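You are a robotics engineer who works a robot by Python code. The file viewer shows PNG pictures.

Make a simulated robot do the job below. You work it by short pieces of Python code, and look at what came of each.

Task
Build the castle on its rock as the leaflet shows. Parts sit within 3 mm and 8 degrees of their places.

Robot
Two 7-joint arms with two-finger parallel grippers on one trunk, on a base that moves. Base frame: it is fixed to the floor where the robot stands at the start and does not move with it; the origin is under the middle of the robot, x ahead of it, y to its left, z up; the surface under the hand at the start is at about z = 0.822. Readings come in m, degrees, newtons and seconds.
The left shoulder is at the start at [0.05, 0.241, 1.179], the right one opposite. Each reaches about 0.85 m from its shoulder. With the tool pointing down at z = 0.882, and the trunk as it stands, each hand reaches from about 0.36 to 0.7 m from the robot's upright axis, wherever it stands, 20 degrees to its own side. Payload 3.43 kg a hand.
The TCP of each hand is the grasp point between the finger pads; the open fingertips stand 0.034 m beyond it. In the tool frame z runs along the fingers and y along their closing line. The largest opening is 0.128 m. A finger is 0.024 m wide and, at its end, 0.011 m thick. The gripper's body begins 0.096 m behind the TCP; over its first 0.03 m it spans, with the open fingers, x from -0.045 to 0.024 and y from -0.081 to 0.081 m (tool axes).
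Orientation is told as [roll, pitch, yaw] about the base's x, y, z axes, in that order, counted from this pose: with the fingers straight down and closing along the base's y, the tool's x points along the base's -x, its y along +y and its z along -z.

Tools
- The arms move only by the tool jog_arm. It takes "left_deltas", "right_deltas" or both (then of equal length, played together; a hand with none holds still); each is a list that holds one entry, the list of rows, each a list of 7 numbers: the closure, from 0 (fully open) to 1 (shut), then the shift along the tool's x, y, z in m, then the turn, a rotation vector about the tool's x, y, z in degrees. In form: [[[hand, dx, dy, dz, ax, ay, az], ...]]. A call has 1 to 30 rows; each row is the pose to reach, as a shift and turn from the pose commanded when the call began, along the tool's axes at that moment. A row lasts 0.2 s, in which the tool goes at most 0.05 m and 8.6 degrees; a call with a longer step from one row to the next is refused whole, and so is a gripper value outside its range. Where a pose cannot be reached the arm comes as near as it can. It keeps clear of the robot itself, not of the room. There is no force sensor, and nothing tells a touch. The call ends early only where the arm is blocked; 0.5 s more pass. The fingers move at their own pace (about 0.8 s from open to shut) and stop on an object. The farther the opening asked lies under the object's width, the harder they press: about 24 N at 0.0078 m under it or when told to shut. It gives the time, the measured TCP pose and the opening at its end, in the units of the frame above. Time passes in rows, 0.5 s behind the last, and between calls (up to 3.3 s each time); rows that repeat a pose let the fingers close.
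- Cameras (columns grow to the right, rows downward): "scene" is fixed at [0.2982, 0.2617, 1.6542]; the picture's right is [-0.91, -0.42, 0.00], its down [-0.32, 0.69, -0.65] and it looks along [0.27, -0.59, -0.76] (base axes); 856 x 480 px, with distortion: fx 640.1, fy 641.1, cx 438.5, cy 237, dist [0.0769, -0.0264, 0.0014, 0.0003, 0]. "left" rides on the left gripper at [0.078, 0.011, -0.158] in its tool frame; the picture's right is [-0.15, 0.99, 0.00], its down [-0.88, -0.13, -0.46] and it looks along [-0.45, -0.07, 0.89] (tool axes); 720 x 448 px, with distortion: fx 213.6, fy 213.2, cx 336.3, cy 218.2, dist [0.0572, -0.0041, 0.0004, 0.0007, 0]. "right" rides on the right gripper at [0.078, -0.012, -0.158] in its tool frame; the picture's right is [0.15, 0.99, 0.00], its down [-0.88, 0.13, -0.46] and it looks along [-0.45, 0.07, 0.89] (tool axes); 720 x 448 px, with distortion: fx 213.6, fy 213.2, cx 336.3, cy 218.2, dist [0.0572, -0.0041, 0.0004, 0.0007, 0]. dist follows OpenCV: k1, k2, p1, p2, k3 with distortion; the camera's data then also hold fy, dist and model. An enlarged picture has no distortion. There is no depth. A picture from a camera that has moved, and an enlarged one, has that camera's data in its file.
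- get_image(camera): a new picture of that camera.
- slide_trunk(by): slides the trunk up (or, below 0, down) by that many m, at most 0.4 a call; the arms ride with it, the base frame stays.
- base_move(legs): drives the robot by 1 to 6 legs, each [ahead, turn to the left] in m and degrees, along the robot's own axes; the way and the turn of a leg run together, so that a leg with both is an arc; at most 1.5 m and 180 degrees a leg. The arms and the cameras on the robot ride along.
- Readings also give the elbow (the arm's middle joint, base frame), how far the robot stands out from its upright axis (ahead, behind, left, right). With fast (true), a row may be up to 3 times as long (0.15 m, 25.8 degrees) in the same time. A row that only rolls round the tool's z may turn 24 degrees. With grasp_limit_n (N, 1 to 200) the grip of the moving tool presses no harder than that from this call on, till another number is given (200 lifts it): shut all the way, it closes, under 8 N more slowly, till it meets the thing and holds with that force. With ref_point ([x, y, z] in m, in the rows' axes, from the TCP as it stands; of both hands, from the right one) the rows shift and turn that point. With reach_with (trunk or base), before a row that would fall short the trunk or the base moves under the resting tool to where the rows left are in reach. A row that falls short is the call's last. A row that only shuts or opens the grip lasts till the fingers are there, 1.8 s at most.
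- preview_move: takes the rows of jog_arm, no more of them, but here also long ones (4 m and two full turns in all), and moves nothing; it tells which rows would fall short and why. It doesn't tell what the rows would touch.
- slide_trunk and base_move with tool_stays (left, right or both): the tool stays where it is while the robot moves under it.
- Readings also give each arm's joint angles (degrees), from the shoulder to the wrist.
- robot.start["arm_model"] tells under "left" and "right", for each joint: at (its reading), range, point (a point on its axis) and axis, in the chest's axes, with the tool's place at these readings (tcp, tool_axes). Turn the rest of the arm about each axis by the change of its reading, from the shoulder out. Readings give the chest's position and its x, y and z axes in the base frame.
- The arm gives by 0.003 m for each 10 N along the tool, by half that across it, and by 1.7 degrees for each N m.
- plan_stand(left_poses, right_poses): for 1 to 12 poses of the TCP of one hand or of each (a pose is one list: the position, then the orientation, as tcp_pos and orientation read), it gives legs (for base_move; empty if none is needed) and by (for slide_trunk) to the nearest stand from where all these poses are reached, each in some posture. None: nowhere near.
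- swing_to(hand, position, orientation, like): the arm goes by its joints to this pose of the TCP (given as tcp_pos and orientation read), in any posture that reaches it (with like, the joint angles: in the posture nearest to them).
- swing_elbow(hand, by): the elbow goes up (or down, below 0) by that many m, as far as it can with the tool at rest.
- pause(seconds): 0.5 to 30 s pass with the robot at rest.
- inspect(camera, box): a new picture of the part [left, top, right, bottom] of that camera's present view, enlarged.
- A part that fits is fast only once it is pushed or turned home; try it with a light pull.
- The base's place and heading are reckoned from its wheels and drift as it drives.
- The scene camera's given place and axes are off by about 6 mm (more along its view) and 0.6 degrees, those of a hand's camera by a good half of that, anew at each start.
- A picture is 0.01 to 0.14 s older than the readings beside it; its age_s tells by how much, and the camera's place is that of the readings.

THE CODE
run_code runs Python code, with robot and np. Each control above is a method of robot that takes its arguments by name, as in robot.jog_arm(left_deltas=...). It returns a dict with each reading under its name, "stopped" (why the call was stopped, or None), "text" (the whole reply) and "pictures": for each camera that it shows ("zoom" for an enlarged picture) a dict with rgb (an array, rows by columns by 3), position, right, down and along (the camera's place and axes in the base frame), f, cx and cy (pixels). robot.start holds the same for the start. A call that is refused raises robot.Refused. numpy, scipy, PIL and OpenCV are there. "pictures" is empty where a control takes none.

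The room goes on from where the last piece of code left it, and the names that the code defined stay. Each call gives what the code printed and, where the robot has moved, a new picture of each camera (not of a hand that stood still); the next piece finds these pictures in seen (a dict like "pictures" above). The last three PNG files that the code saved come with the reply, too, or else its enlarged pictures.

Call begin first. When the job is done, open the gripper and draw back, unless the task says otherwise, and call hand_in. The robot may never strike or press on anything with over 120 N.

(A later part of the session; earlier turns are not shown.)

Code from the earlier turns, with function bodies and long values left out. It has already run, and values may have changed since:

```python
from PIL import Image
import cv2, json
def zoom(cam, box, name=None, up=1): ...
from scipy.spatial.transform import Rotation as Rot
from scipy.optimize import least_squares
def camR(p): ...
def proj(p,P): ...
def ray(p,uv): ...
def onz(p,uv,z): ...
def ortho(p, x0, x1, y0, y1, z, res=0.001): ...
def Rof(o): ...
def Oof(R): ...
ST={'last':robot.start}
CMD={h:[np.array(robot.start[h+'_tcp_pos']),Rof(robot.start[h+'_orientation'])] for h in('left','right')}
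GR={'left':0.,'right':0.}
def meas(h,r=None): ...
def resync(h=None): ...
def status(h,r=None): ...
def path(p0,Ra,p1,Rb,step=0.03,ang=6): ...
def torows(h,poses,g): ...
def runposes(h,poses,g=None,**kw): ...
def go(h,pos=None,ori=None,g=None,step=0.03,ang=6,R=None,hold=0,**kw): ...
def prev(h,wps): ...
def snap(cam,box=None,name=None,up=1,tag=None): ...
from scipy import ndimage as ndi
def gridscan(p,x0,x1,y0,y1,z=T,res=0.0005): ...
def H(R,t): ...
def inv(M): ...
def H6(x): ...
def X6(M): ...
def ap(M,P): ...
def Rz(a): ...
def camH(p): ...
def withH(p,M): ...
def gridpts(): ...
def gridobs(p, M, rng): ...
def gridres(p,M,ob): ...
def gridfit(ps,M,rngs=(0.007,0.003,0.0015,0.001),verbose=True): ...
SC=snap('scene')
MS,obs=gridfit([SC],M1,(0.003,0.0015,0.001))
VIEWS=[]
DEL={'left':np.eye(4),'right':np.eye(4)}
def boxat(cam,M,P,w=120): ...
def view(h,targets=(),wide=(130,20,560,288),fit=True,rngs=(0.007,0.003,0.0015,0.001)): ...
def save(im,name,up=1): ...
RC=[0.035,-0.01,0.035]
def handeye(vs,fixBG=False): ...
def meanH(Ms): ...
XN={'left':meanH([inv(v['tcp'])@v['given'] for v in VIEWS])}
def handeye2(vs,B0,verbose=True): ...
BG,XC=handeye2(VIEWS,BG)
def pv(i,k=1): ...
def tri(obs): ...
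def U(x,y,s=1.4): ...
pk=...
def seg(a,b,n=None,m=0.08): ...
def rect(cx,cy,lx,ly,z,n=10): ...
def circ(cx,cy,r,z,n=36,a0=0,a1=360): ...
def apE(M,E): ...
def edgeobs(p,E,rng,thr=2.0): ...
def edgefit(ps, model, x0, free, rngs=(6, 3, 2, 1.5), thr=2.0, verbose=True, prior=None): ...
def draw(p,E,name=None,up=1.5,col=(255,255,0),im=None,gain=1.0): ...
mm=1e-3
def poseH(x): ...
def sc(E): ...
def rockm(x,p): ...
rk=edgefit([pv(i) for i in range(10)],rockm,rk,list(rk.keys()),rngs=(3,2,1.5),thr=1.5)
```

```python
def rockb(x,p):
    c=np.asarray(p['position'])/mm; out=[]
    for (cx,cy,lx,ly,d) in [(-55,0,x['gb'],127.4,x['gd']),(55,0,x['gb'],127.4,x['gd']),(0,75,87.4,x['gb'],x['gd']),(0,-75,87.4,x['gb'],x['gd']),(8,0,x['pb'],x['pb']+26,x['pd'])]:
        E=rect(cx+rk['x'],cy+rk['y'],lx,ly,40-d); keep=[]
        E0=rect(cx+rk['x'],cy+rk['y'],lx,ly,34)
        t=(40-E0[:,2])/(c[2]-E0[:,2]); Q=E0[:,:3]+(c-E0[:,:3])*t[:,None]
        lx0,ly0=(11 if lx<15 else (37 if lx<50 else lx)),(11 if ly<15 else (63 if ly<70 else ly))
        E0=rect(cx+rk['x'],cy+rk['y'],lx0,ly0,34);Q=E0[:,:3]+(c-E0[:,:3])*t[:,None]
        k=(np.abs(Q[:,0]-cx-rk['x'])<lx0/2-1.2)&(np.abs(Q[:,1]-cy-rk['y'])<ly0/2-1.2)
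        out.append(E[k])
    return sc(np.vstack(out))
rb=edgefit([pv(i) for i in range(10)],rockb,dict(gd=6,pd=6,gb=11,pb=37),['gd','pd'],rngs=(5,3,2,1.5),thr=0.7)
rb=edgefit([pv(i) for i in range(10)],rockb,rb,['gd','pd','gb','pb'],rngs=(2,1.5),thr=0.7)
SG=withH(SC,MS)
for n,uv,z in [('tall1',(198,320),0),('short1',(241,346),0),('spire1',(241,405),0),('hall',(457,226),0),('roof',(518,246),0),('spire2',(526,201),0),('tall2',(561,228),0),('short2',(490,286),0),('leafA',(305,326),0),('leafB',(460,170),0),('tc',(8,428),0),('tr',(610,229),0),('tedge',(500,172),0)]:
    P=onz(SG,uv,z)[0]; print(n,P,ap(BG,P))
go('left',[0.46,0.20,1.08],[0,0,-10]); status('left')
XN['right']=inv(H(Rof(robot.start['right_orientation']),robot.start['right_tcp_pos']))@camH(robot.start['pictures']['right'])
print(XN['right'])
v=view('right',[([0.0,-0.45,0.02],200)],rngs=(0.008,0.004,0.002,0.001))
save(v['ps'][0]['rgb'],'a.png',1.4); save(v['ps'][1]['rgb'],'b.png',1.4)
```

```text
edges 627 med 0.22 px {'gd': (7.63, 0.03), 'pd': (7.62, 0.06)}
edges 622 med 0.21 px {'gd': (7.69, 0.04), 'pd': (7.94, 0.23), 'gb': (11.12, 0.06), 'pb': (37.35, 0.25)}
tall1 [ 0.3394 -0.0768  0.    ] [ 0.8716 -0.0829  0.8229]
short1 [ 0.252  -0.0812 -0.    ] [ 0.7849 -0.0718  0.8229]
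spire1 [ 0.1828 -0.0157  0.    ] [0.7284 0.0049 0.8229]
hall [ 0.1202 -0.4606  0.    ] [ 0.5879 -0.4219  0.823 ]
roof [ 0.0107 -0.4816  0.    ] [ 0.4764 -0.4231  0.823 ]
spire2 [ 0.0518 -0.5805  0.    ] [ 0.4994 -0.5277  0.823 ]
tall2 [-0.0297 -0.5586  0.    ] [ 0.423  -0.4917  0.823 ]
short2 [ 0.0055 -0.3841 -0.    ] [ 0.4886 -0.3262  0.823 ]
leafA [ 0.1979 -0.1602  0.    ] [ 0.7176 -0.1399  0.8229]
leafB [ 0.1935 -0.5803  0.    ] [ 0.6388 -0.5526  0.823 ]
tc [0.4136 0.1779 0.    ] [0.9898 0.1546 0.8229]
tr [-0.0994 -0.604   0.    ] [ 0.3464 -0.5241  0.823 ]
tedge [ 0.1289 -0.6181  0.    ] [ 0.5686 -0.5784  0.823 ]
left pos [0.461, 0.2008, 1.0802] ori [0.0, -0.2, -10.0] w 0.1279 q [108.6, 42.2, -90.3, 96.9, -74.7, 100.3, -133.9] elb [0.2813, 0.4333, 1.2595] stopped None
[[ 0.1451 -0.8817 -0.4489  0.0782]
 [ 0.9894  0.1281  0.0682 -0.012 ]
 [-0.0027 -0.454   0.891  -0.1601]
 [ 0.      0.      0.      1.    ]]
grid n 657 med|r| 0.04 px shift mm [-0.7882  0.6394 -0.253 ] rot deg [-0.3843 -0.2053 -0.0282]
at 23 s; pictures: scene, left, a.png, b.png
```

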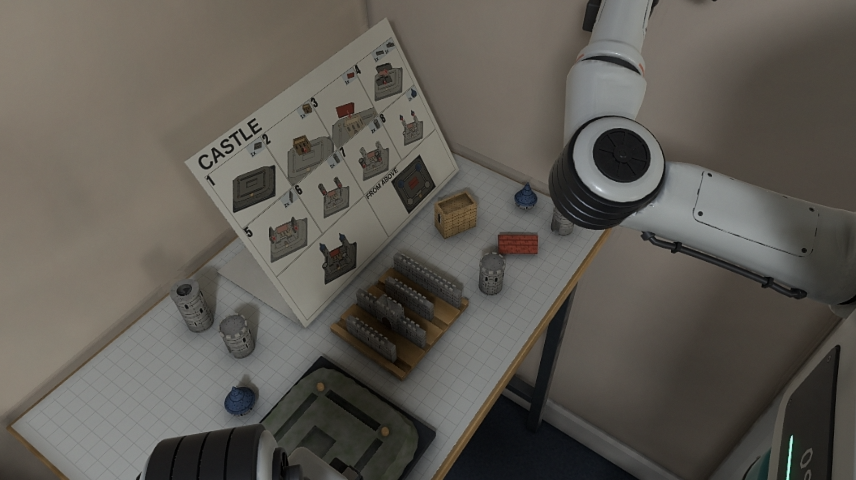

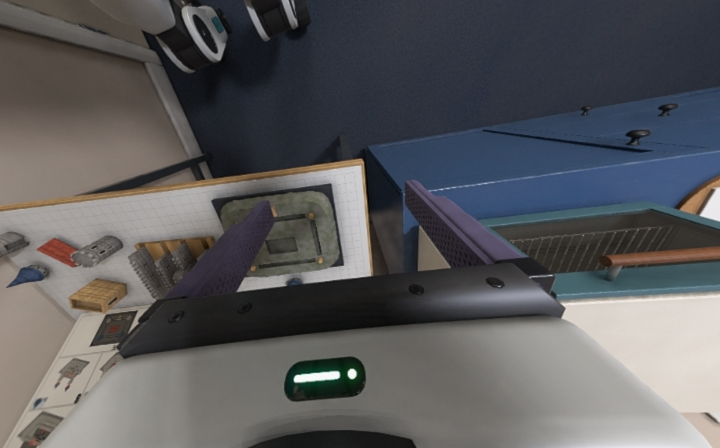

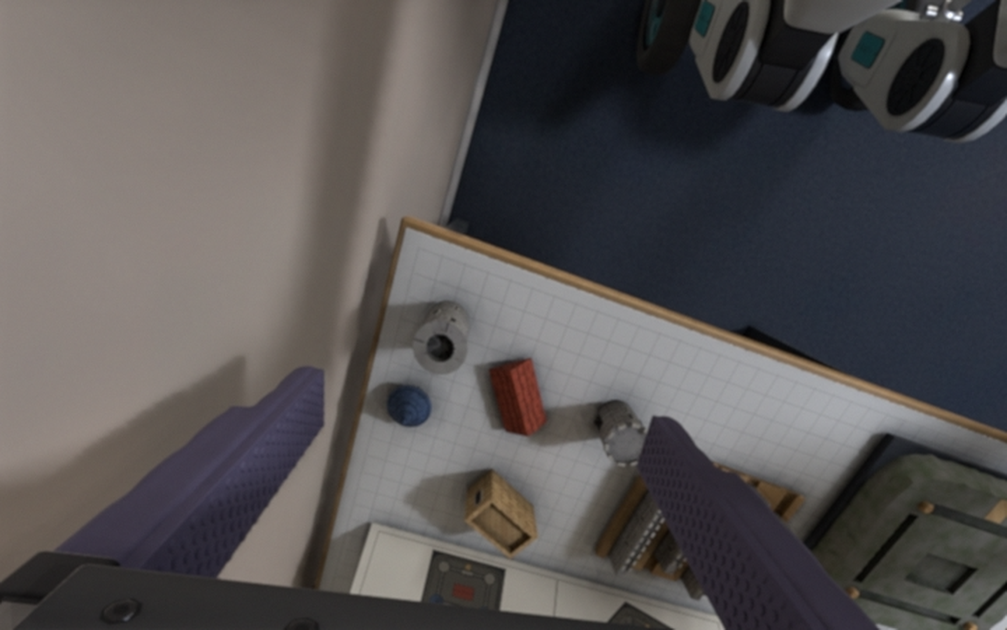

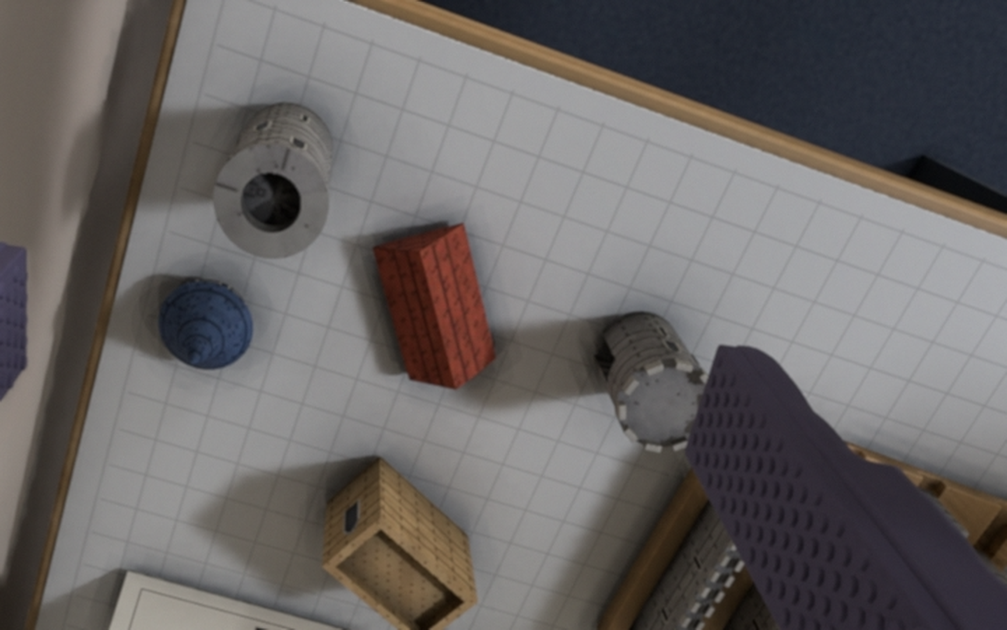

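```python
YG=np.degrees(np.arctan2(BG[1,0],BG[0,0])); print(YG)
PC=[0.05,-0.48,0.02]; RK=[0.10,-0.25,0.03]
for pos,ori,tg in [([0.46,-0.40,1.03],[0,0,-10],[(PC,200)]),([0.50,-0.38,1.02],[0,0,-50],[(PC,200)]),([0.52,-0.36,1.02],[0,0,35],[(PC,200)]),([0.52,-0.25,1.0],[0,0,-10],[(RK,170)]),([0.54,-0.25,1.0],[0,-22,-10],[(RK,170)]),([0.55,-0.24,1.0],[0,0,80],[(RK,170)])]:
    go('right',pos,ori,hold=2); status('right')
    if ST['bad']: break
    v=view('right',tg,rngs=(0.008,0.004,0.002,0.001))
for i,n in zip((13,14,16),'abc'): save(VIEWS[i]['ps'][1]['rgb'],n+'.png',1.4)
```

```text
-10.202287544028072
right pos [0.4623, -0.4039, 1.0306] ori [0.1, 0.1, -10.0] w 0.128 q [129.0, -15.7, 126.6, 92.3, 50.8, 69.6, 133.3] elb [0.2936, -0.1743, 1.3605] stopped None
grid n 824 med|r| 0.09 px shift mm [0.1048 0.2578 0.3484] rot deg [-0.2617 -0.1534  0.0773]
right pos [0.4954, -0.3832, 1.0231] ori [-0.2, 0.3, -44.8] w 0.128 q [124.3, -17.0, 125.7, 85.5, 53.5, 72.4, 172.8] elb [0.3038, -0.1657, 1.3377] stopped None
grid n 789 med|r| 0.08 px shift mm [-0.2478  0.9715  0.9034] rot deg [-0.3753 -0.1389  0.0269]
right pos [0.5137, -0.3611, 1.0222] ori [0.2, 0.0, 40.4] w 0.128 q [130.6, -12.0, 140.0, 82.1, 40.2, 66.4, 99.2] elb [0.2923, -0.1908, 1.361] stopped None
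grid n 720 med|r| 0.11 px shift mm [-1.0065 -1.996  -0.1912] rot deg [-0.4404 -0.2168 -0.0572]
!! STOP/ERR None [-0.0099 -0.0692  0.0156]
clock: 32.7
left_tcp_pos: [0.4612, 0.2005, 1.08]
left_orientation: [0.0, 0.1, -9.9]
left_width: 0.1279
left_joint angles: [108.7, 41.9, -90.3, 96.5, -74.6, 100.5, -133.9]
left_elbow: [0.2803, 0.432, 1.2544]
right_tcp_pos: [0.5101, -0.3192, 1.0156]
right_orientation: [-0.1, 0.1, 22.5]
right_width: 0.128
right_joint angles: [133.4, -15.8, 145.8, 86.5, 39.1, 62.9, 121.5]
right_elbow: [0.2818, -0.1682, 1.3741]
right hand out of reach, approached as far as the arm can: row 4 (row 4: the arm would meet the robot's body; short by 0.012 m and 5.0 degrees)
right joints allow a turn about the tool's z of: [0.0, -290.0]
trunk travel left (down, up): [-0.35, 0.051]
robot x, y, heading: [0.0008, 0.0049, 0.2]
stands out: [0.558, 0.28, 0.495, 0.399]
chest position: [-0.0018, 0.0001, 1.1779]
chest axes: [[1.0, 0.0, 0.0001], [0.0, 1.0, -0.0001], [-0.0001, 0.0001, 1.0]]
right pos [0.5101, -0.3192, 1.0156] ori [-0.1, 0.1, 22.5] w 0.128 q [133.4, -15.8, 145.8, 86.5, 39.1, 62.9, 121.5] elb [0.2818, -0.1682, 1.3741] stopped None
Traceback (most recent call last):
  File "code16", line 8, in <module>
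    for i,n in zip((13,14,16),'abc'): save(VIEWS[i]['ps'][1]['rgb'],n+'.png',1.4)
                                           ~~~~~^^^
IndexError: list index out of range
at 33 s; pictures: scene, right, a.png
```

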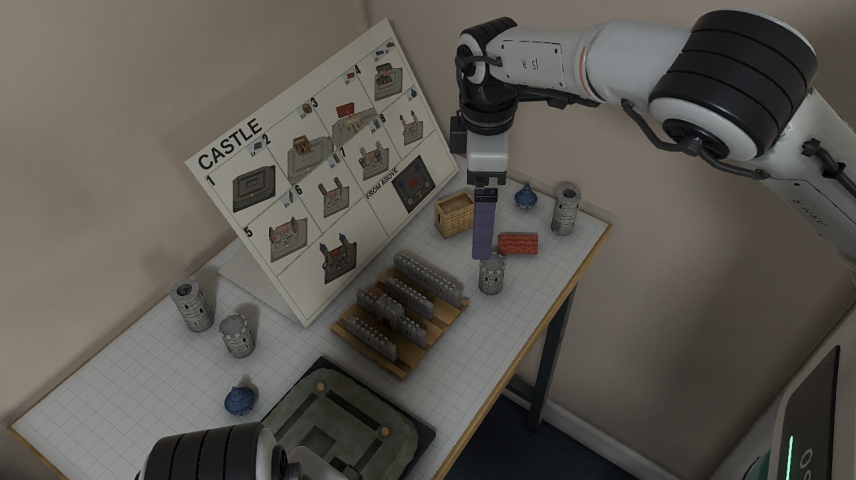

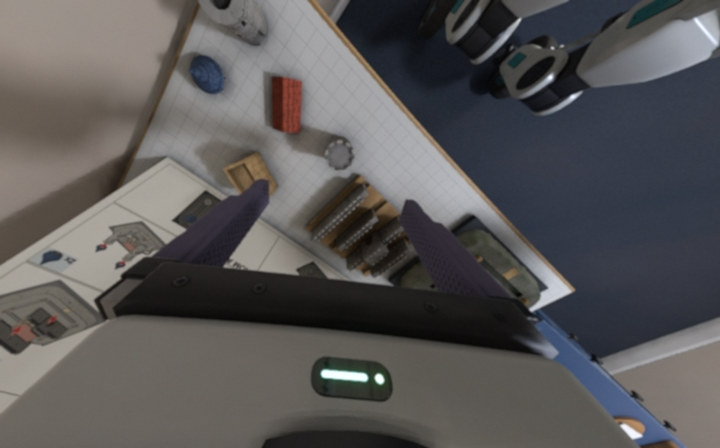

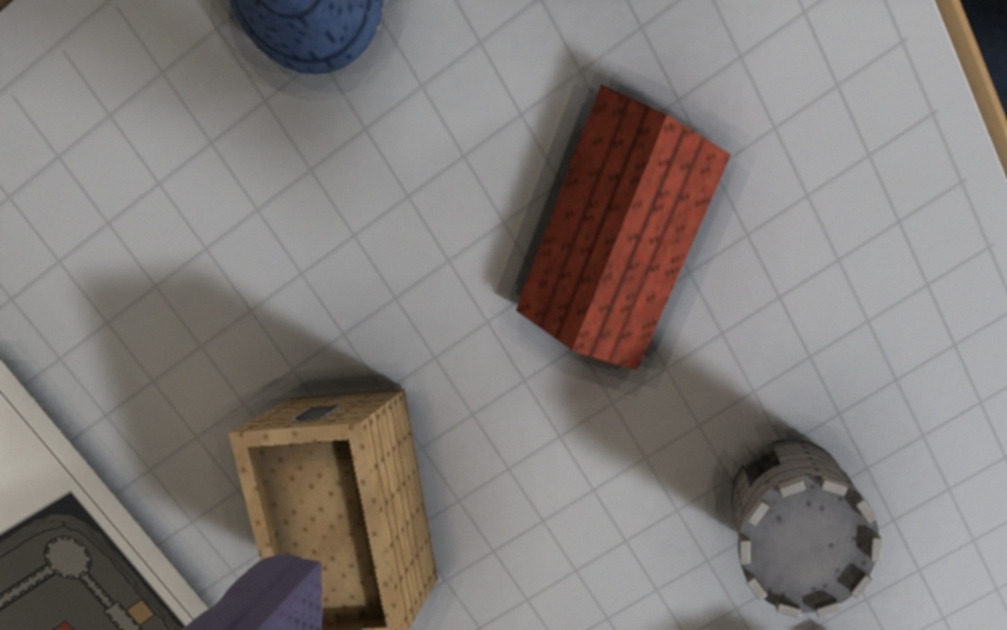

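```python
AM=robot.start['arm_model']
def fk(h,q,chest=None,pts=False):
    m=AM[h]; M=np.eye(4); P=[]
    for i in range(7):
        a=np.array(m['axis'][i]);a/=np.linalg.norm(a);p=np.array(m['point'][i])
        P.append(ap(M,p))
        R=Rot.from_rotvec(a*np.radians(q[i]-m['at'][i])).as_matrix(); M=M@H(R,p-R@p)
    Tt=M@H(np.array(m['tool_axes']).T,np.array(m['tcp']))
    C=chest if chest is not None else chestH()
    return (C@Tt,ap(C,np.array(P))) if pts else C@Tt
def chestH(r=None):
    r=r or ST['last']; return H(np.array(r['chest axes']).T,r['chest position'])
for h in('left','right'):
    Tt,P=fk(h,ST['last'][h+'_joint angles'],pts=True); print(Tt[:3,3],ST['last'][h+'_tcp_pos'],Oof(Tt[:3,:3]),P[3])
def ik(h,pos,R,q0,chest=None,w=0.002):
    lo,hi=np.array(AM[h]['range']).T; q0=np.clip(np.array(q0,float),lo+3,hi-3)
    def f(q):
        Tt=fk(h,q,chest); return np.r_[(Tt[:3,3]-pos)*100,Rot.from_matrix(Tt[:3,:3]@R.T).as_rotvec()*30,(q-q0)*w]
    s=least_squares(f,q0,bounds=(lo+2,hi-2)); return s.x,np.linalg.norm(s.fun[:3])*10,np.degrees(np.linalg.norm(s.fun[3:6])/30)
for pos,yaw in [([0.48,-0.28,1.03],10),([0.5,-0.5,0.88],0),([0.59,-0.42,0.87],0),([0.59,0.04,0.9],0),([0.63,0.11,0.95],0)]:
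    q,e,ea=ik('right',np.array(pos),Rof([0,0,yaw]),[100,25,88,75,77,95,110]); print(pos,q.round(0),round(e,1),round(ea,1),fk('right',q,pts=True)[1][3])
```

```text
[0.4597 0.2007 1.0796] [0.4612, 0.2005, 1.08] [ 0.0415  0.0607 -9.8767] [0.2794 0.4334 1.256 ]
[ 0.5079 -0.3187  1.0144] [0.5101, -0.3192, 1.0156] [-0.1192  0.0479 22.5804] [ 0.2785 -0.1674  1.373 ]
[0.48, -0.28, 1.03] [137. -21. 145.  92.  43.  66. 132.] 12.3 1.8 [ 0.2598 -0.1406  1.382 ]
[0.5, -0.5, 0.88] [ 88.  -4.  99.  69.  88.  80. 115.] 0.0 0.0 [ 0.3586 -0.2393  1.1652]
[0.59, -0.42, 0.87] [ 86.  -5.  98.  47.  87.  81. 138.] 0.0 0.0 [ 0.3578 -0.2349  1.153 ]
[0.59, 0.04, 0.9] [ 94. -21. 145.  24.  53.  76. 170.] 81.8 19.5 [ 0.3421 -0.1406  1.1821]
[0.63, 0.11, 0.95] [ 95. -21. 145.  17.  57.  77. 170.] 106.3 25.7 [ 0.3419 -0.1406  1.189 ]
at 33 s; pictures: none, as the robot has not moved
```

```python
p=pv(10,0)
for uv in [(503,5),(447,215),(510,2),(455,215),(497,3),(441,215)]:
    print(uv,[onz(p,U(*uv),z)[0][:2] for z in(-0.823,-0.74)])
print('table edge',onz(p,[U(402,220),U(315,585)],0))
print(onz(SG,[(541,430),(600,432),(700,478)],-0.823),onz(SG,[(543,400),(605,432),(700,472)],-0.74))
GB=inv(BG)
for pos,yaw in [([0.48,-0.28,1.03],0),([0.5,-0.528,0.87],-100),([0.5,-0.528,0.97],-100),([0.423,-0.49,0.9],-100),([0.423,-0.49,1.0],-100),([0.59,-0.42,0.87],0),([0.476,-0.423,0.87],0),([0.59,0.04,0.9],0),([0.63,0.11,0.95],0)]:
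  for q0 in ([100,25,-88,75,-77,95,-110],[120,10,-135,75,-50,70,-110]):
    q,e,ea=ik('right',np.array(pos),Rof([0,0,yaw]),q0); el=fk('right',q,pts=True)[1][3]; print(pos,q.round(0),round(e,1),round(ea,1),el,ap(GB,el))
```

```text
(503, 5) [array([-0.4465, -0.6331]), array([-0.4264, -0.6283])]
(447, 215) [array([-0.0649, -0.6313]), array([-0.0695, -0.6266])]
(510, 2) [array([-0.4549, -0.6219]), array([-0.4342, -0.6179])]
(455, 215) [array([-0.0705, -0.6143]), array([-0.0748, -0.6108])]
(497, 3) [array([-0.4456, -0.645 ]), array([-0.4255, -0.6394])]
(441, 215) [array([-0.0606, -0.644 ]), array([-0.0655, -0.6385])]
table edge [[-0.0957 -0.6181  0.    ]
 [ 0.3014 -0.619   0.    ]]
[[-0.0775 -0.5961 -0.823 ]
 [-0.2083 -0.6818 -0.823 ]
 [-0.4637 -0.7172 -0.823 ]] [[-0.0525 -0.6333 -0.74  ]
 [-0.222  -0.6468 -0.74  ]
 [-0.4494 -0.6871 -0.74  ]]
[0.48, -0.28, 1.03] [ 101.   52.  -89.   95.  -82.   99. -136.] 0.0 0.0 [ 0.2529 -0.4712  1.2181] [-0.2008 -0.5686  0.3951]
[0.48, -0.28, 1.03] [ 134.   41. -138.   95.  -59.   75. -145.] 0.0 0.0 [ 0.2322 -0.4353  1.3358] [-0.2276 -0.5369  0.5128]
[0.5, -0.528, 0.87] [ 86.  63. -98.  63. -86.  79. -80.] 0.0 0.0 [ 0.2056 -0.5084  1.1639] [-0.2407 -0.6136  0.3409]
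[0.5, -0.528, 0.87] [ 111.   55. -145.   63.  -60.   64.  -85.] 0.0 0.0 [ 0.2288 -0.4884  1.2295] [-0.2215 -0.5899  0.4065]
[0.5, -0.528, 0.97] [ 97.  64. -95.  65. -88.  92. -79.] 0.0 0.0 [ 0.2    -0.5115  1.1942] [-0.2457 -0.6177  0.3712]
[0.5, -0.528, 0.97] [ 124.   56. -145.   65.  -62.   76.  -84.] 0.0 0.0 [ 0.2079 -0.4919  1.2675] [-0.2414 -0.597   0.4444]
[0.423, -0.49, 0.9] [ 90.  79. -98.  92. -90.  82. -66.] 0.0 0.0 [ 0.1293 -0.5408  1.1754] [-0.3101 -0.659   0.3524]
[0.423, -0.49, 0.9] [ 128.   73. -145.   92.  -80.   71.  -67.] 0.0 0.0 [ 0.1402 -0.5334  1.2285] [-0.3007 -0.6497  0.4054]
[0.423, -0.49, 1.0] [100.  78. -91.  92. -88.  98. -66.] 0.0 0.0 [ 0.1299 -0.5404  1.1916] [-0.3096 -0.6585  0.3686]
[0.423, -0.49, 1.0] [ 143.   72. -145.   92.  -76.   86.  -68.] 0.0 0.0 [ 0.1258 -0.5324  1.2525] [-0.315  -0.6514  0.4295]
[0.59, -0.42, 0.87] [  84.   43.  -93.   52.  -90.   81. -170.] 6.5 1.4 [ 0.2857 -0.4394  1.1509] [-0.1742 -0.5315  0.3279]
[0.59, -0.42, 0.87] [  84.   43.  -93.   52.  -90.   81. -170.] 6.5 1.4 [ 0.2857 -0.4394  1.1514] [-0.1741 -0.5315  0.3284]
[0.476, -0.423, 0.87] [  87.   65.  -99.   87.  -91.   78. -158.] 0.0 0.0 [ 0.196  -0.514   1.1669] [-0.2492 -0.6208  0.3439]
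[0.476, -0.423, 0.87] [ 117.   56. -145.   87.  -71.   60. -161.] 0.0 0.0 [ 0.2199 -0.49    1.2486] [-0.2299 -0.593   0.4256]
[0.59, 0.04, 0.9] [  86.  -21.  -94.   13.  -88.   86. -146.] 0.7 0.1 [ 0.3297 -0.1113  1.1572] [-0.189  -0.2008  0.3343]
[0.59, 0.04, 0.9] [  88.  -21. -110.   14.  -71.   84. -146.] 0.9 0.1 [ 0.3305 -0.1124  1.1622] [-0.188  -0.2017  0.3393]
[0.63, 0.11, 0.95] [  91.  -21.  -90.   19.  -90.   84. -140.] 44.5 6.6 [ 0.3304 -0.1112  1.1812] [-0.1883 -0.2006  0.3583]
[0.63, 0.11, 0.95] [  91.  -21.  -90.   19.  -90.   84. -140.] 44.5 6.6 [ 0.3304 -0.1112  1.1814] [-0.1883 -0.2006  0.3584]
at 33 s; pictures: none, as the robot has not moved
```

```python
def runposes(h,poses,g=None,**kw):
    if g is not None: GR[h]=g
    for i in range(0,len(poses),30):
        ch=poses[i:i+30]
        r=robot.jog_arm(**{h+'_deltas':[torows(h,ch,GR[h])]},**kw)
        ST['last']=r
        CMD[h]=[ch[-1][0].copy(),ch[-1][1].copy()]
        pm,Rm=meas(h)
        da=np.degrees(Rot.from_matrix(Rm@CMD[h][1].T).magnitude())
        if r['stopped'] or np.linalg.norm(pm-CMD[h][0])>0.006 or da>1.5 or 'short' in r['text'] or 'blocked' in r['text']:
            print('!! STOP/ERR',r['stopped'],pm-CMD[h][0],da); print('\n'.join(l for l in r['text'].split('\n') if not l.startswith(('left_','right_','chest','clock')))); resync(h); ST['bad']=True
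            return r
    ST['bad']=False
    return r
v=view('right',[([0.10,-0.25,0.03],150),([0.0,-0.384,0.03],100)],wide=(120,20,550,288),rngs=(0.008,0.004,0.002,0.001))
save(v['ps'][1]['rgb'],'a.png',1.4)
go('left',[0.36,0.25,1.15],[0,45,20]); status('left')
```

```text
grid n 618 med|r| 0.11 px shift mm [-0.3565 -0.3288  2.3021] rot deg [-0.1937 -0.141   0.0759]
left pos [0.3602, 0.251, 1.1516] ori [-0.1, 45.1, 20.1] w 0.1279 q [130.2, 41.2, -128.5, 80.3, -24.0, 115.4, -124.6] elb [0.2464, 0.4348, 1.3241] stopped None
at 35 s; pictures: scene, left, a.png
```

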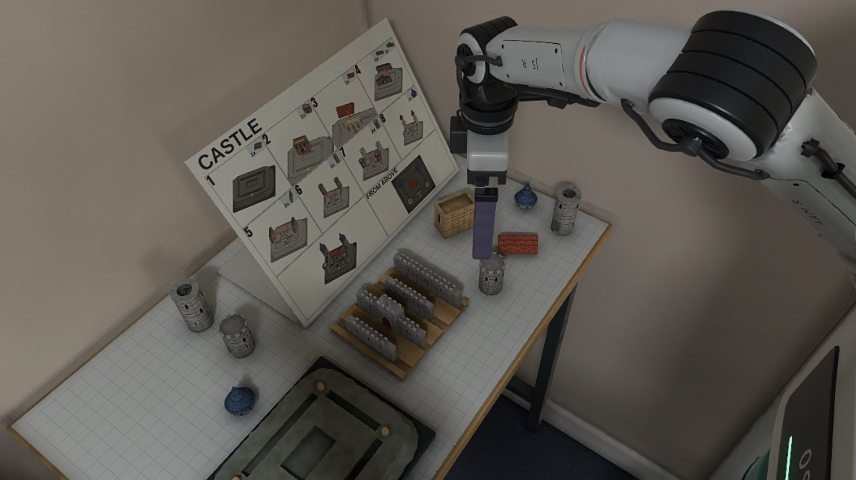

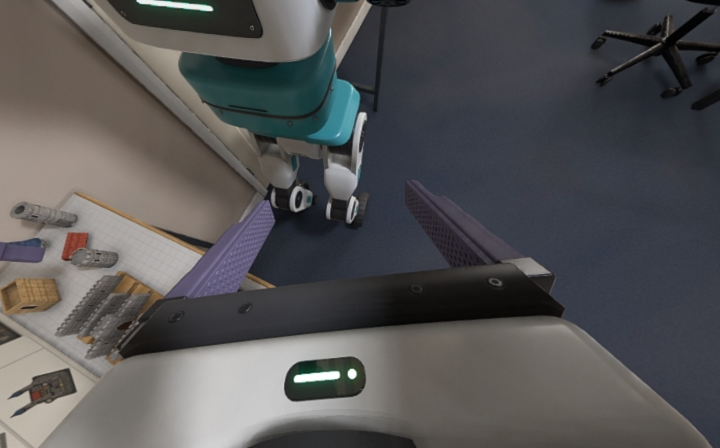

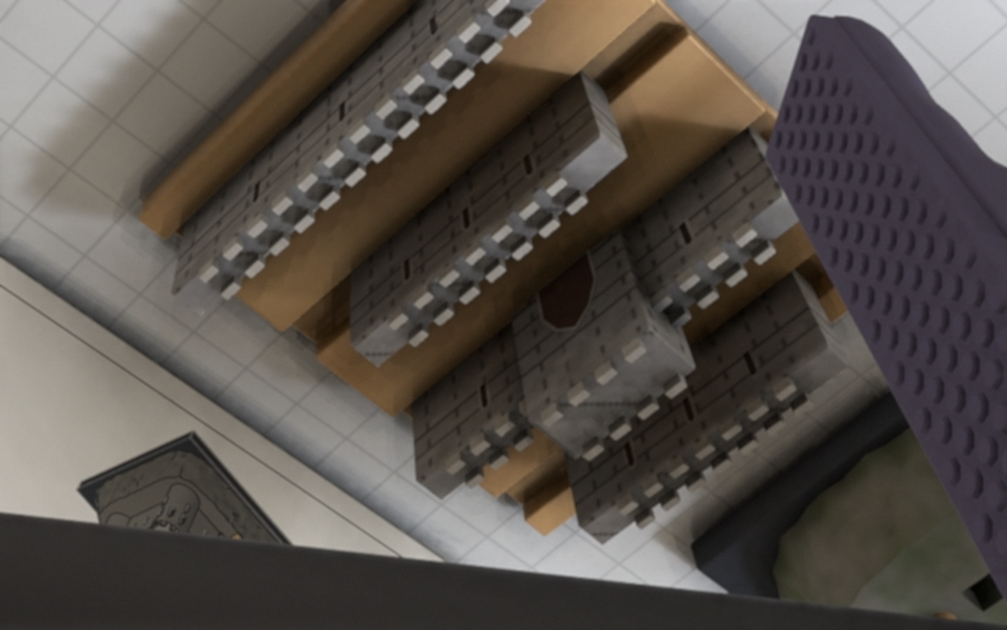

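```python
p=snap('left')
print('pole foot',onz(p,[(376,109),(600,82),(597,44),(670,95),(362,222),(270,205)],0))
z=snap('left',[200,0,520,240],'a.png',1.5)
print(robot.plan_stand(left_poses=[[0.499,-0.528,0.87,0,0,-100],[0.588,-0.422,0.87,0,0,-50],[0.423,-0.492,0.9,0,0,-100]])['text'])
print(robot.plan_stand(left_poses=[[0.872,-0.083,0.92,0,0,-10],[0.872,-0.083,1.0,0,0,-10]])['text'])
```

```text
pole foot [[-0.8637  0.123   0.    ]
 [-1.2221  1.4787  0.    ]
 [-1.5475  1.4697  0.    ]
 [-1.1394  1.8006  0.    ]
 [ 0.0215  0.2096  0.    ]
 [ 0.0365 -0.4275  0.    ]]
legs: [[0.0, -45.0], [0.2121, 0.0], [0.0, -15.0]]
by: 0.0
legs: [[0.0, -33.7], [0.2704, 0.0], [0.0, 3.7]]
by: 0.0
at 35 s; pictures: scene, a.png
```

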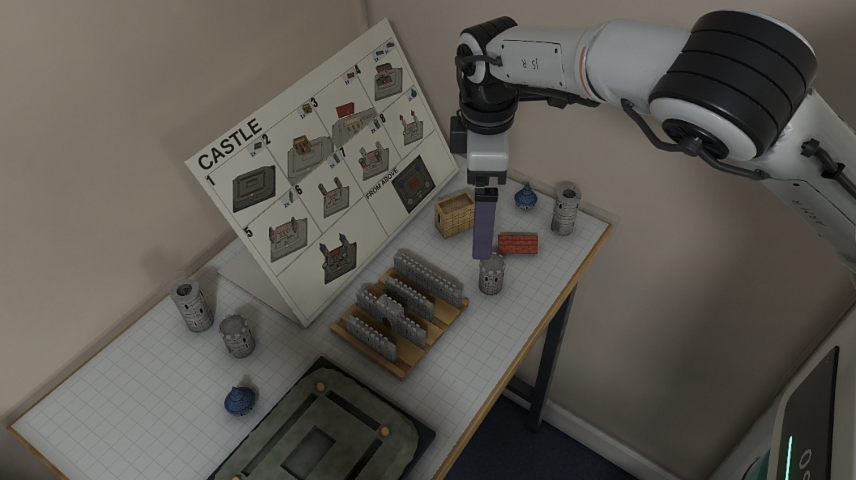

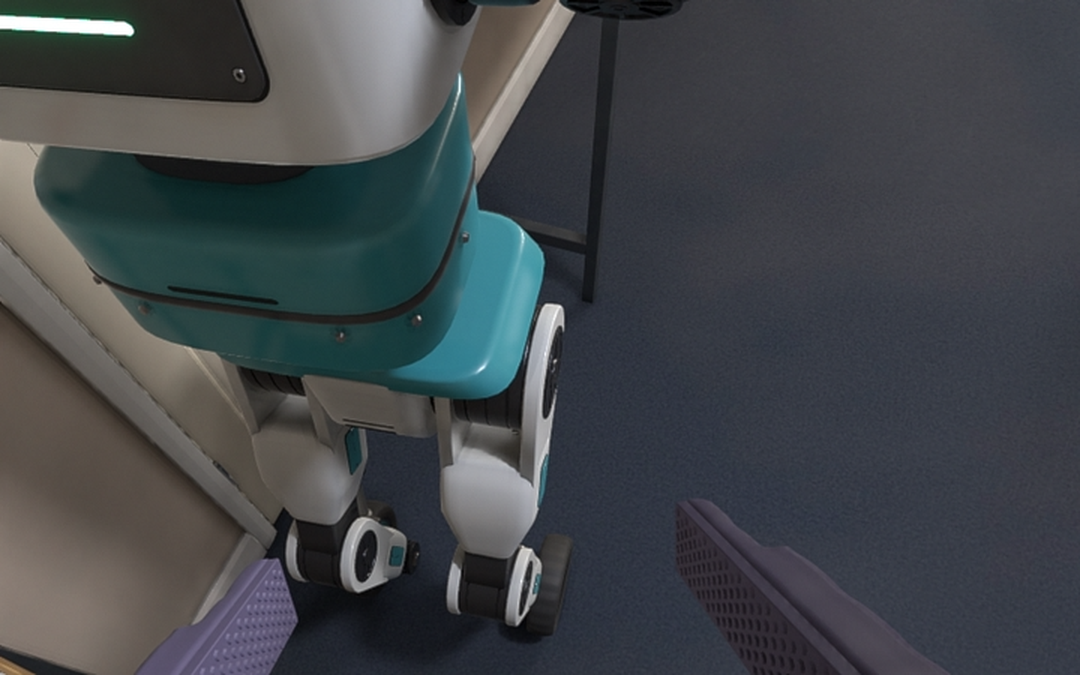

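```python
go('left',[0.42,0.22,1.10],[0,0,-10]); status('left')
go('right',[0.46,-0.38,1.05],[0,0,20]); status('right')
def baseH(r=None):
    x,y,a=(r or ST['last'])['robot x, y, heading']; return H(Rz(a),[x,y,0])
def bmove(legs,**kw):
    r=robot.base_move(legs=legs,**kw); ST['last']=r; resync()
    print('base',r['robot x, y, heading'],'stands out',r['stands out'],'stopped',r['stopped'])
    extra=[l for l in r['text'].split('\n') if not l.startswith(('left_','right_','chest','clock','trunk travel','robot x','stands out','left joints','right joints'))]
    if extra: print(extra)
    return r
bmove([[-0.25,0],[0,25]])
status('left');status('right')
Bh=baseH(); hd=ST['last']['robot x, y, heading'][2]
print(prev('right',[(ap(Bh,[0.35,-0.42,0.95]),[0,0,hd+20]),(ap(Bh,[0.3,-0.42,0.75]),[0,0,hd+20]),(ap(Bh,[0.2,-0.38,0.55]),[0,0,hd+20]),(ap(Bh,[0.08,-0.33,0.40]),[0,0,hd+20])]))
```

```text
left pos [0.4174, 0.2203, 1.1005] ori [-0.2, -0.1, -10.1] w 0.1279 q [137.7, 43.7, -122.4, 105.6, -57.4, 85.6, -139.3] elb [0.2157, 0.4434, 1.3476] stopped None
right pos [0.4589, -0.3807, 1.0505] ori [0.4, -0.1, 20.2] w 0.128 q [140.0, -11.5, 139.7, 93.9, 36.9, 64.3, 113.6] elb [0.2585, -0.1916, 1.4041] stopped None
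base [-0.2541, -0.0005, 25.5] stands out [0.508, 0.28, 0.515, 0.461] stopped None
left pos [0.0289, 0.3797, 1.0998] ori [-0.1, -0.1, 15.3] w 0.1279 q [137.7, 43.6, -122.2, 105.6, -57.6, 85.6, -139.0] elb [-0.2529, 0.493, 1.3462] stopped None
right pos [0.3218, -0.1441, 1.0508] ori [0.5, -0.1, 45.6] w 0.128 q [139.9, -11.7, 139.6, 93.7, 36.9, 64.4, 113.7] elb [0.0615, -0.0598, 1.4059] stopped None
right hand would fall short: row 4 (row 4: the arm would meet the robot's body; short by 0.04 m and 0.0 degrees; no clear posture reaches the last pose from here; it does with the base -0.1 m ahead and 0.0 to the left; with reach_with the robot looks for a place from which the rows are in reach)
at 42 s; pictures: scene, right, left
```

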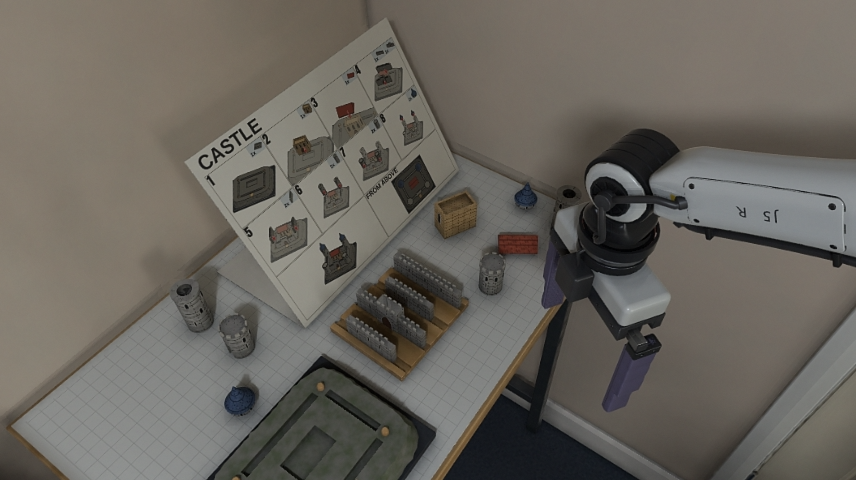

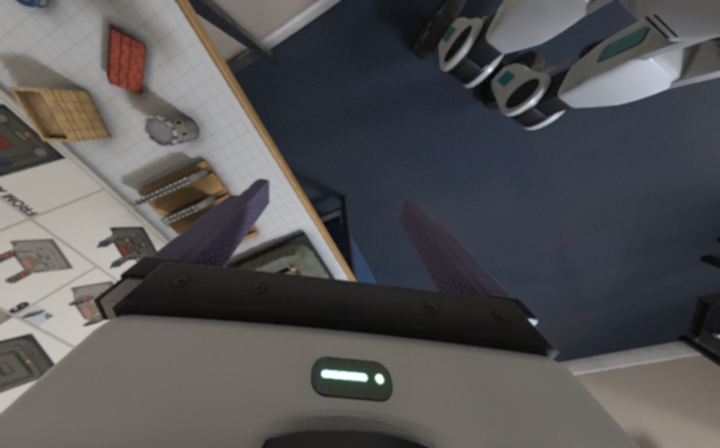

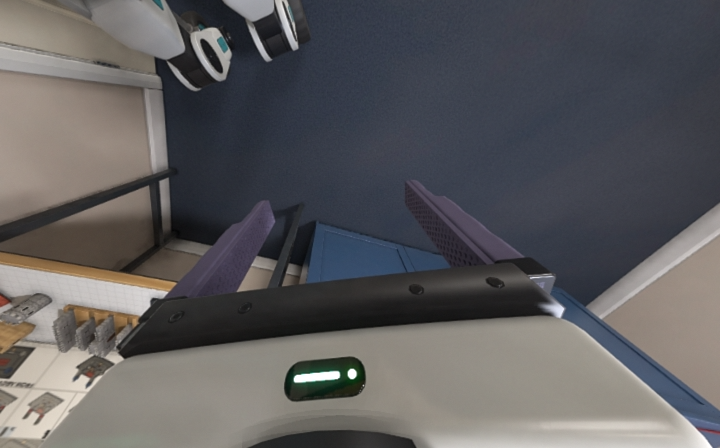

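```python
for pp in ([0.35,-0.42,0.95],[0.3,-0.42,0.75],[0.2,-0.40,0.55]):
    go('right',ap(Bh,pp),[0,0,hd+20],step=0.04); status('right')
    if ST['bad']: break
print(ST['last']['stands out'], ap(inv(Bh),ST['last']['right_elbow']))
def show(r):
    ST['last']=r; resync()
    print([l for l in r['text'].split('\n') if not l.startswith(('left_','right_','chest','clock'))])
r=robot.swing_elbow(hand='right',by=-0.15); show(r); status('right'); print(ap(inv(Bh),ST['last']['right_elbow']))
```

```text
right pos [0.2427, -0.2303, 0.9509] ori [0.3, 0.0, 45.6] w 0.128 q [139.4, -3.1, 139.2, 117.2, 44.8, 40.6, 90.8] elb [0.0895, -0.1015, 1.4071] stopped None
right pos [0.1967, -0.2473, 0.7495] ori [0.2, 0.1, 45.8] w 0.128 q [105.1, 3.7, 146.8, 114.6, 101.0, 31.8, 43.6] elb [0.1801, -0.0947, 1.2409] stopped None
right pos [0.099, -0.2764, 0.5519] ori [0.2, 0.0, 45.7] w 0.128 q [56.1, -8.0, 139.3, 92.1, 139.9, 48.9, 39.9] elb [0.1015, -0.0579, 0.9972] stopped None
[0.467, 0.28, 0.515, 0.484] [ 0.2962 -0.2049  0.9972]
['right hand out of reach, approached as far as the arm can: row 1', 'trunk travel left (down, up): [-0.351, 0.05]', 'robot x, y, heading: [-0.254, -0.0005, 25.6]', 'stands out: [0.467, 0.28, 0.515, 0.484]']
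right pos [0.0989, -0.2779, 0.5509] ori [0.2, 0.1, 45.7] w 0.128 q [48.0, -15.7, 126.5, 92.5, 143.5, 56.1, 51.2] elb [0.0601, -0.0429, 0.9686] stopped None
[ 0.2653 -0.1735  0.9686]
at 47 s; pictures: scene, right
```

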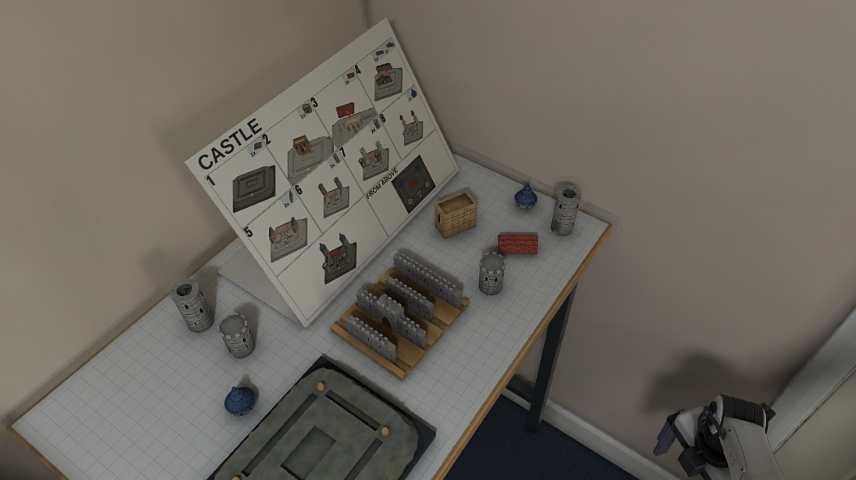

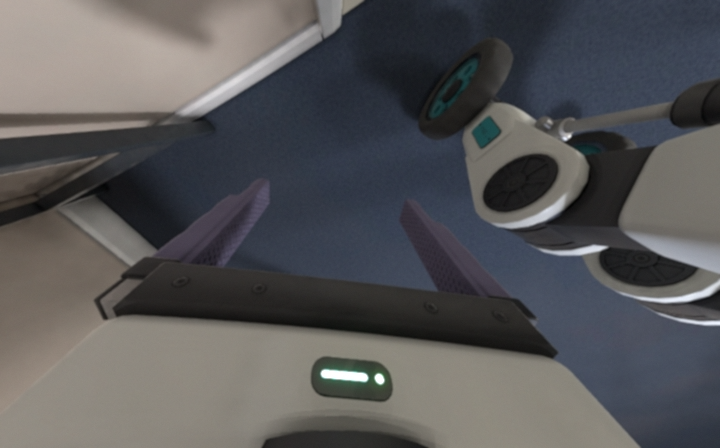

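```python
Bh=baseH()
go('right',ap(Bh,[0.13,-0.40,0.38]),[0,0,hd+10],step=0.04); status('right'); print(ST['last']['stands out'], ap(inv(Bh),ST['last']['right_elbow']))
for q in ([-10,9,0,25,0,0,0],[-15,9,0,30,0,0,90],[-15,9,0,30,0,0,-90],[-15,9,0,30,90,0,0],[-15,9,0,30,90,10,0],[0,8,90,8,90,0,0],[0,8,90,8,90,0,90]):
    Tt,P=fk('right',q,pts=True); Tr=inv(Bh)@Tt; print(q,Tr[:3,3],Oof(Tr[:3,:3]).round(0),ap(inv(Bh),P[3]))
```

```text
right pos [0.0332, -0.3042, 0.3768] ori [-0.4, 0.0, 35.2] w 0.128 q [19.8, 2.5, 131.1, 35.4, 144.3, 28.4, 69.4] elb [-0.0129, -0.1839, 0.8825] stopped None
[0.467, 0.28, 0.515, 0.482] [ 0.1382 -0.2696  0.8825]
[-10, 9, 0, 25, 0, 0, 0] [ 0.1345 -0.3655  0.3573] [ -9. -15.   4.] [ 0.0144 -0.2877  0.8743]
[-15, 9, 0, 30, 0, 0, 90] [ 0.1085 -0.3623  0.361 ] [ 15.  -9. -88.] [-0.0121 -0.2877  0.8783]
[-15, 9, 0, 30, 0, 0, -90] [ 0.1085 -0.3623  0.361 ] [-15.   9.  92.] [-0.0121 -0.2877  0.8783]
[-15, 9, 0, 30, 90, 0, 0] [ 0.1085 -0.3622  0.361 ] [ 15.  -9. -88.] [-0.0121 -0.2877  0.8783]
[-15, 9, 0, 30, 90, 10, 0] [ 0.1091 -0.4022  0.3706] [ 15. -18. -90.] [-0.0121 -0.2877  0.8783]
[0, 8, 90, 8, 90, 0, 0] [ 0.0474 -0.4308  0.3543] [ 16.  -0. 180.] [ 0.0478 -0.3023  0.8751]
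[0, 8, 90, 8, 90, 0, 90] [ 0.0474 -0.4308  0.3543] [ 0. 16. 90.] [ 0.0478 -0.3023  0.8751]
at 49 s; pictures: scene, right
```

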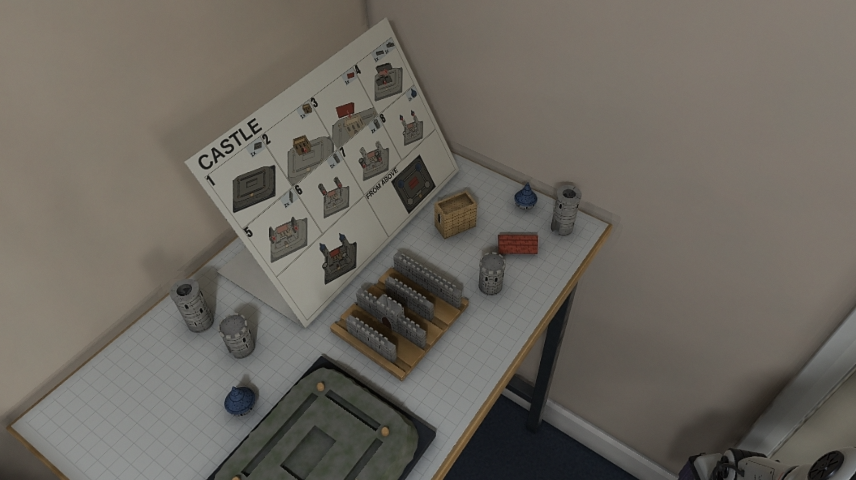

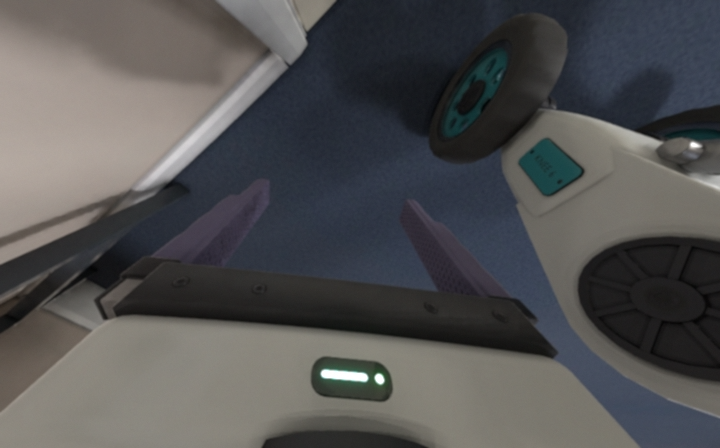

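```python
go('right',g=1.0,hold=1)
for yy in (-0.36,-0.34,-0.32,-0.30):
    for xx in (0.0,0.06,0.12):
        print(xx,yy,prev('right',[(ap(Bh,[xx,yy,0.365]),[0,0,hd])])[:120])
```

```text
0.0 -0.36 every row is in reach
0.06 -0.36 every row is in reach
0.12 -0.36 every row is in reach
0.0 -0.34 every row is in reach
0.06 -0.34 every row is in reach
0.12 -0.34 every row is in reach
0.0 -0.32 right hand would fall short: row 1 (row 1: joint 3, 5 at its end (1 is at the shoulder); short by 0.02 m and 2.0 degrees
0.06 -0.32 every row is in reach
0.12 -0.32 every row is in reach
0.0 -0.3 right hand would fall short: row 1 (row 1: joint 3, 5 at its end (1 is at the shoulder); short by 0.041 m and 3.0 degree
0.06 -0.3 right hand would fall short: row 1 (row 1: joint 3, 5 at its end (1 is at the shoulder); short by 0.009 m and 1.0 degree
0.12 -0.3 every row is in reach
at 50 s; pictures: scene, right
```

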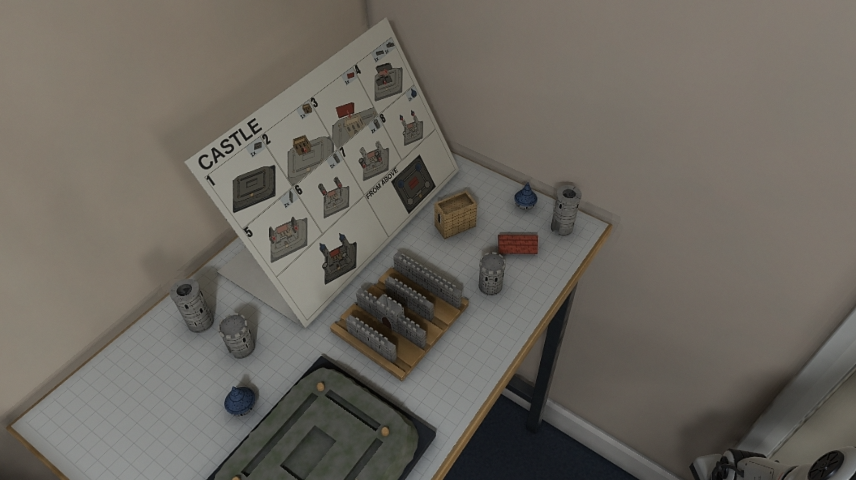

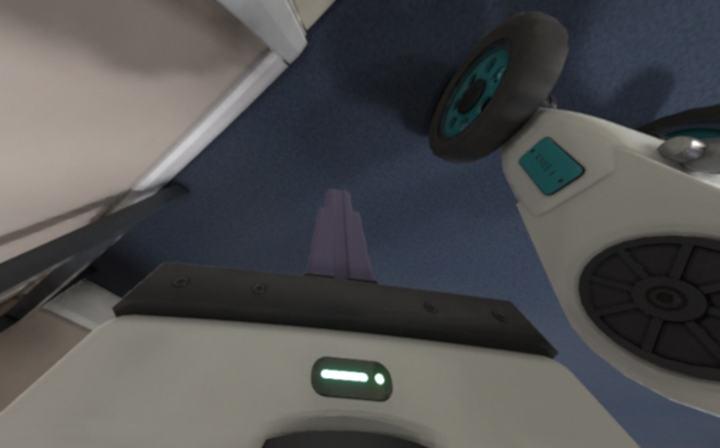

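```python
tp=ap(Bh,[0.04,-0.32,0.37])
q,e,ea=ik('right',tp,Rof([0,0,hd]),[-15,8,0,30,0,-15,0]); print(q.round(0),e,ea)
try:
    r=robot.swing_to(hand='right',position=list(map(float,tp)),orientation=[0,0,hd],like=list(map(float,q))); show(r)
except robot.Refused as ex: print('refused',ex)
status('right'); print(ap(inv(baseH()),ST['last']['right_elbow']),ST['last']['stands out'])
```

```text
[-23.  12.  -8.  45.  21. -22.  -8.] 0.0036508754218278396 0.0015340158199355675
['trunk travel left (down, up): [-0.351, 0.05]', 'robot x, y, heading: [-0.2541, -0.0005, 25.6]', 'stands out: [0.467, 0.28, 0.515, 0.387]']
right pos [-0.079, -0.2718, 0.37] ori [-0.1, 0.1, 25.4] w 0.0002 q [-22.4, 12.1, -8.8, 44.4, 21.0, -21.6, -6.7] elb [-0.168, -0.2935, 0.892] stopped None
[-0.049  -0.3014  0.892 ] [0.467, 0.28, 0.515, 0.387]
at 56 s; pictures: scene, right
```

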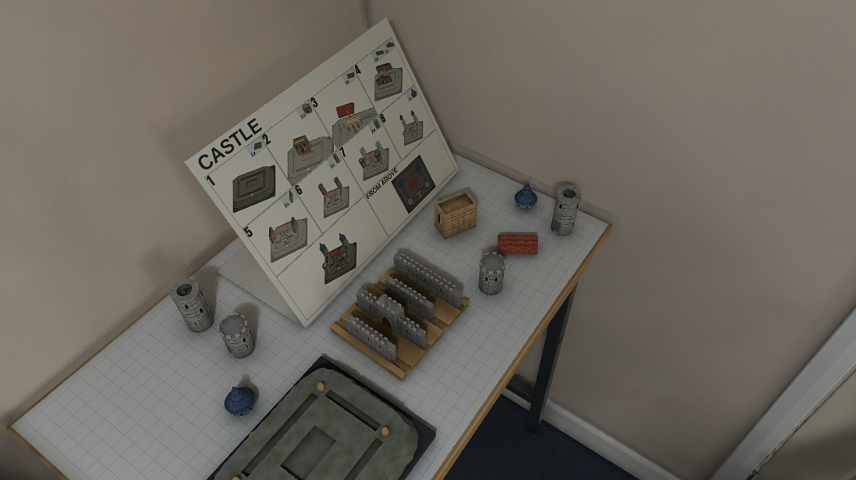

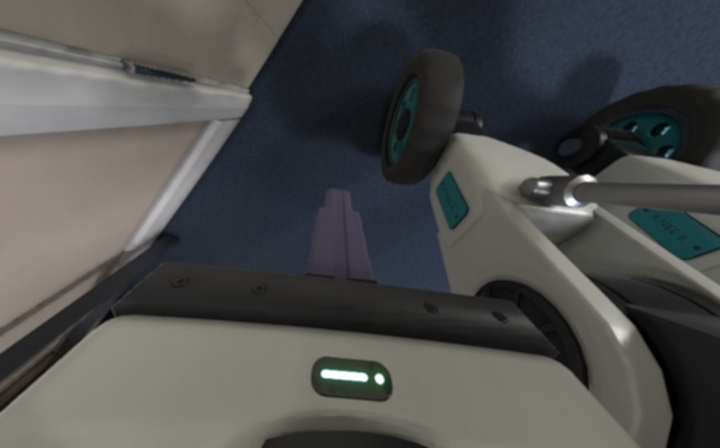

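```python
Bh=baseH()
go('left',ap(Bh,[0.42,0.12,1.08]),[0,0,hd-5]); status('left')
x,y,hd=ST['last']['robot x, y, heading']
tx,ty=ap(BG,[-0.38,-0.16,0])[:2]; a=np.degrees(np.arctan2(ty-y,tx-x)); d=np.hypot(tx-x,ty-y); print(tx,ty,a,d)
bmove([[0,float(a-hd)],[float(d),0]])
status('left')
v=view('left',[(RC,200)],fit=False)
M=v['M']; rr=edgefit([withH(v['ps'][1],M)],rockm,rk,['x','y','a'],rngs=(20,12,6,3,2),thr=2)
draw(withH(v['ps'][1],M),rockm(rr,None),'a.png',gain=1.5)
```

```text
left pos [0.0728, 0.2888, 1.0781] ori [0.0, 0.0, 20.6] w 0.1279 q [132.3, 27.9, -118.3, 102.4, -54.7, 78.5, -123.5] elb [-0.1752, 0.4495, 1.36] stopped None
0.14889656651206307 -0.0373850391215009 -5.229536442434987 0.4046810333231671
base [0.1431, -0.0403, -6.4] stands out [0.467, 0.28, 0.438, 0.387] stopped None
left pos [0.5732, 0.0278, 1.0795] ori [-0.1, -0.1, -11.6] w 0.1279 q [133.1, 27.7, -119.3, 102.5, -54.1, 77.8, -124.0] elb [0.4465, 0.2966, 1.3652] stopped None
edges 200 med 0.04 px {'x': (39.37, 0.02), 'y': (-8.0, 0.03), 'a': (-0.26, 0.02)}
at 62 s; pictures: scene, right, left, a.png
```

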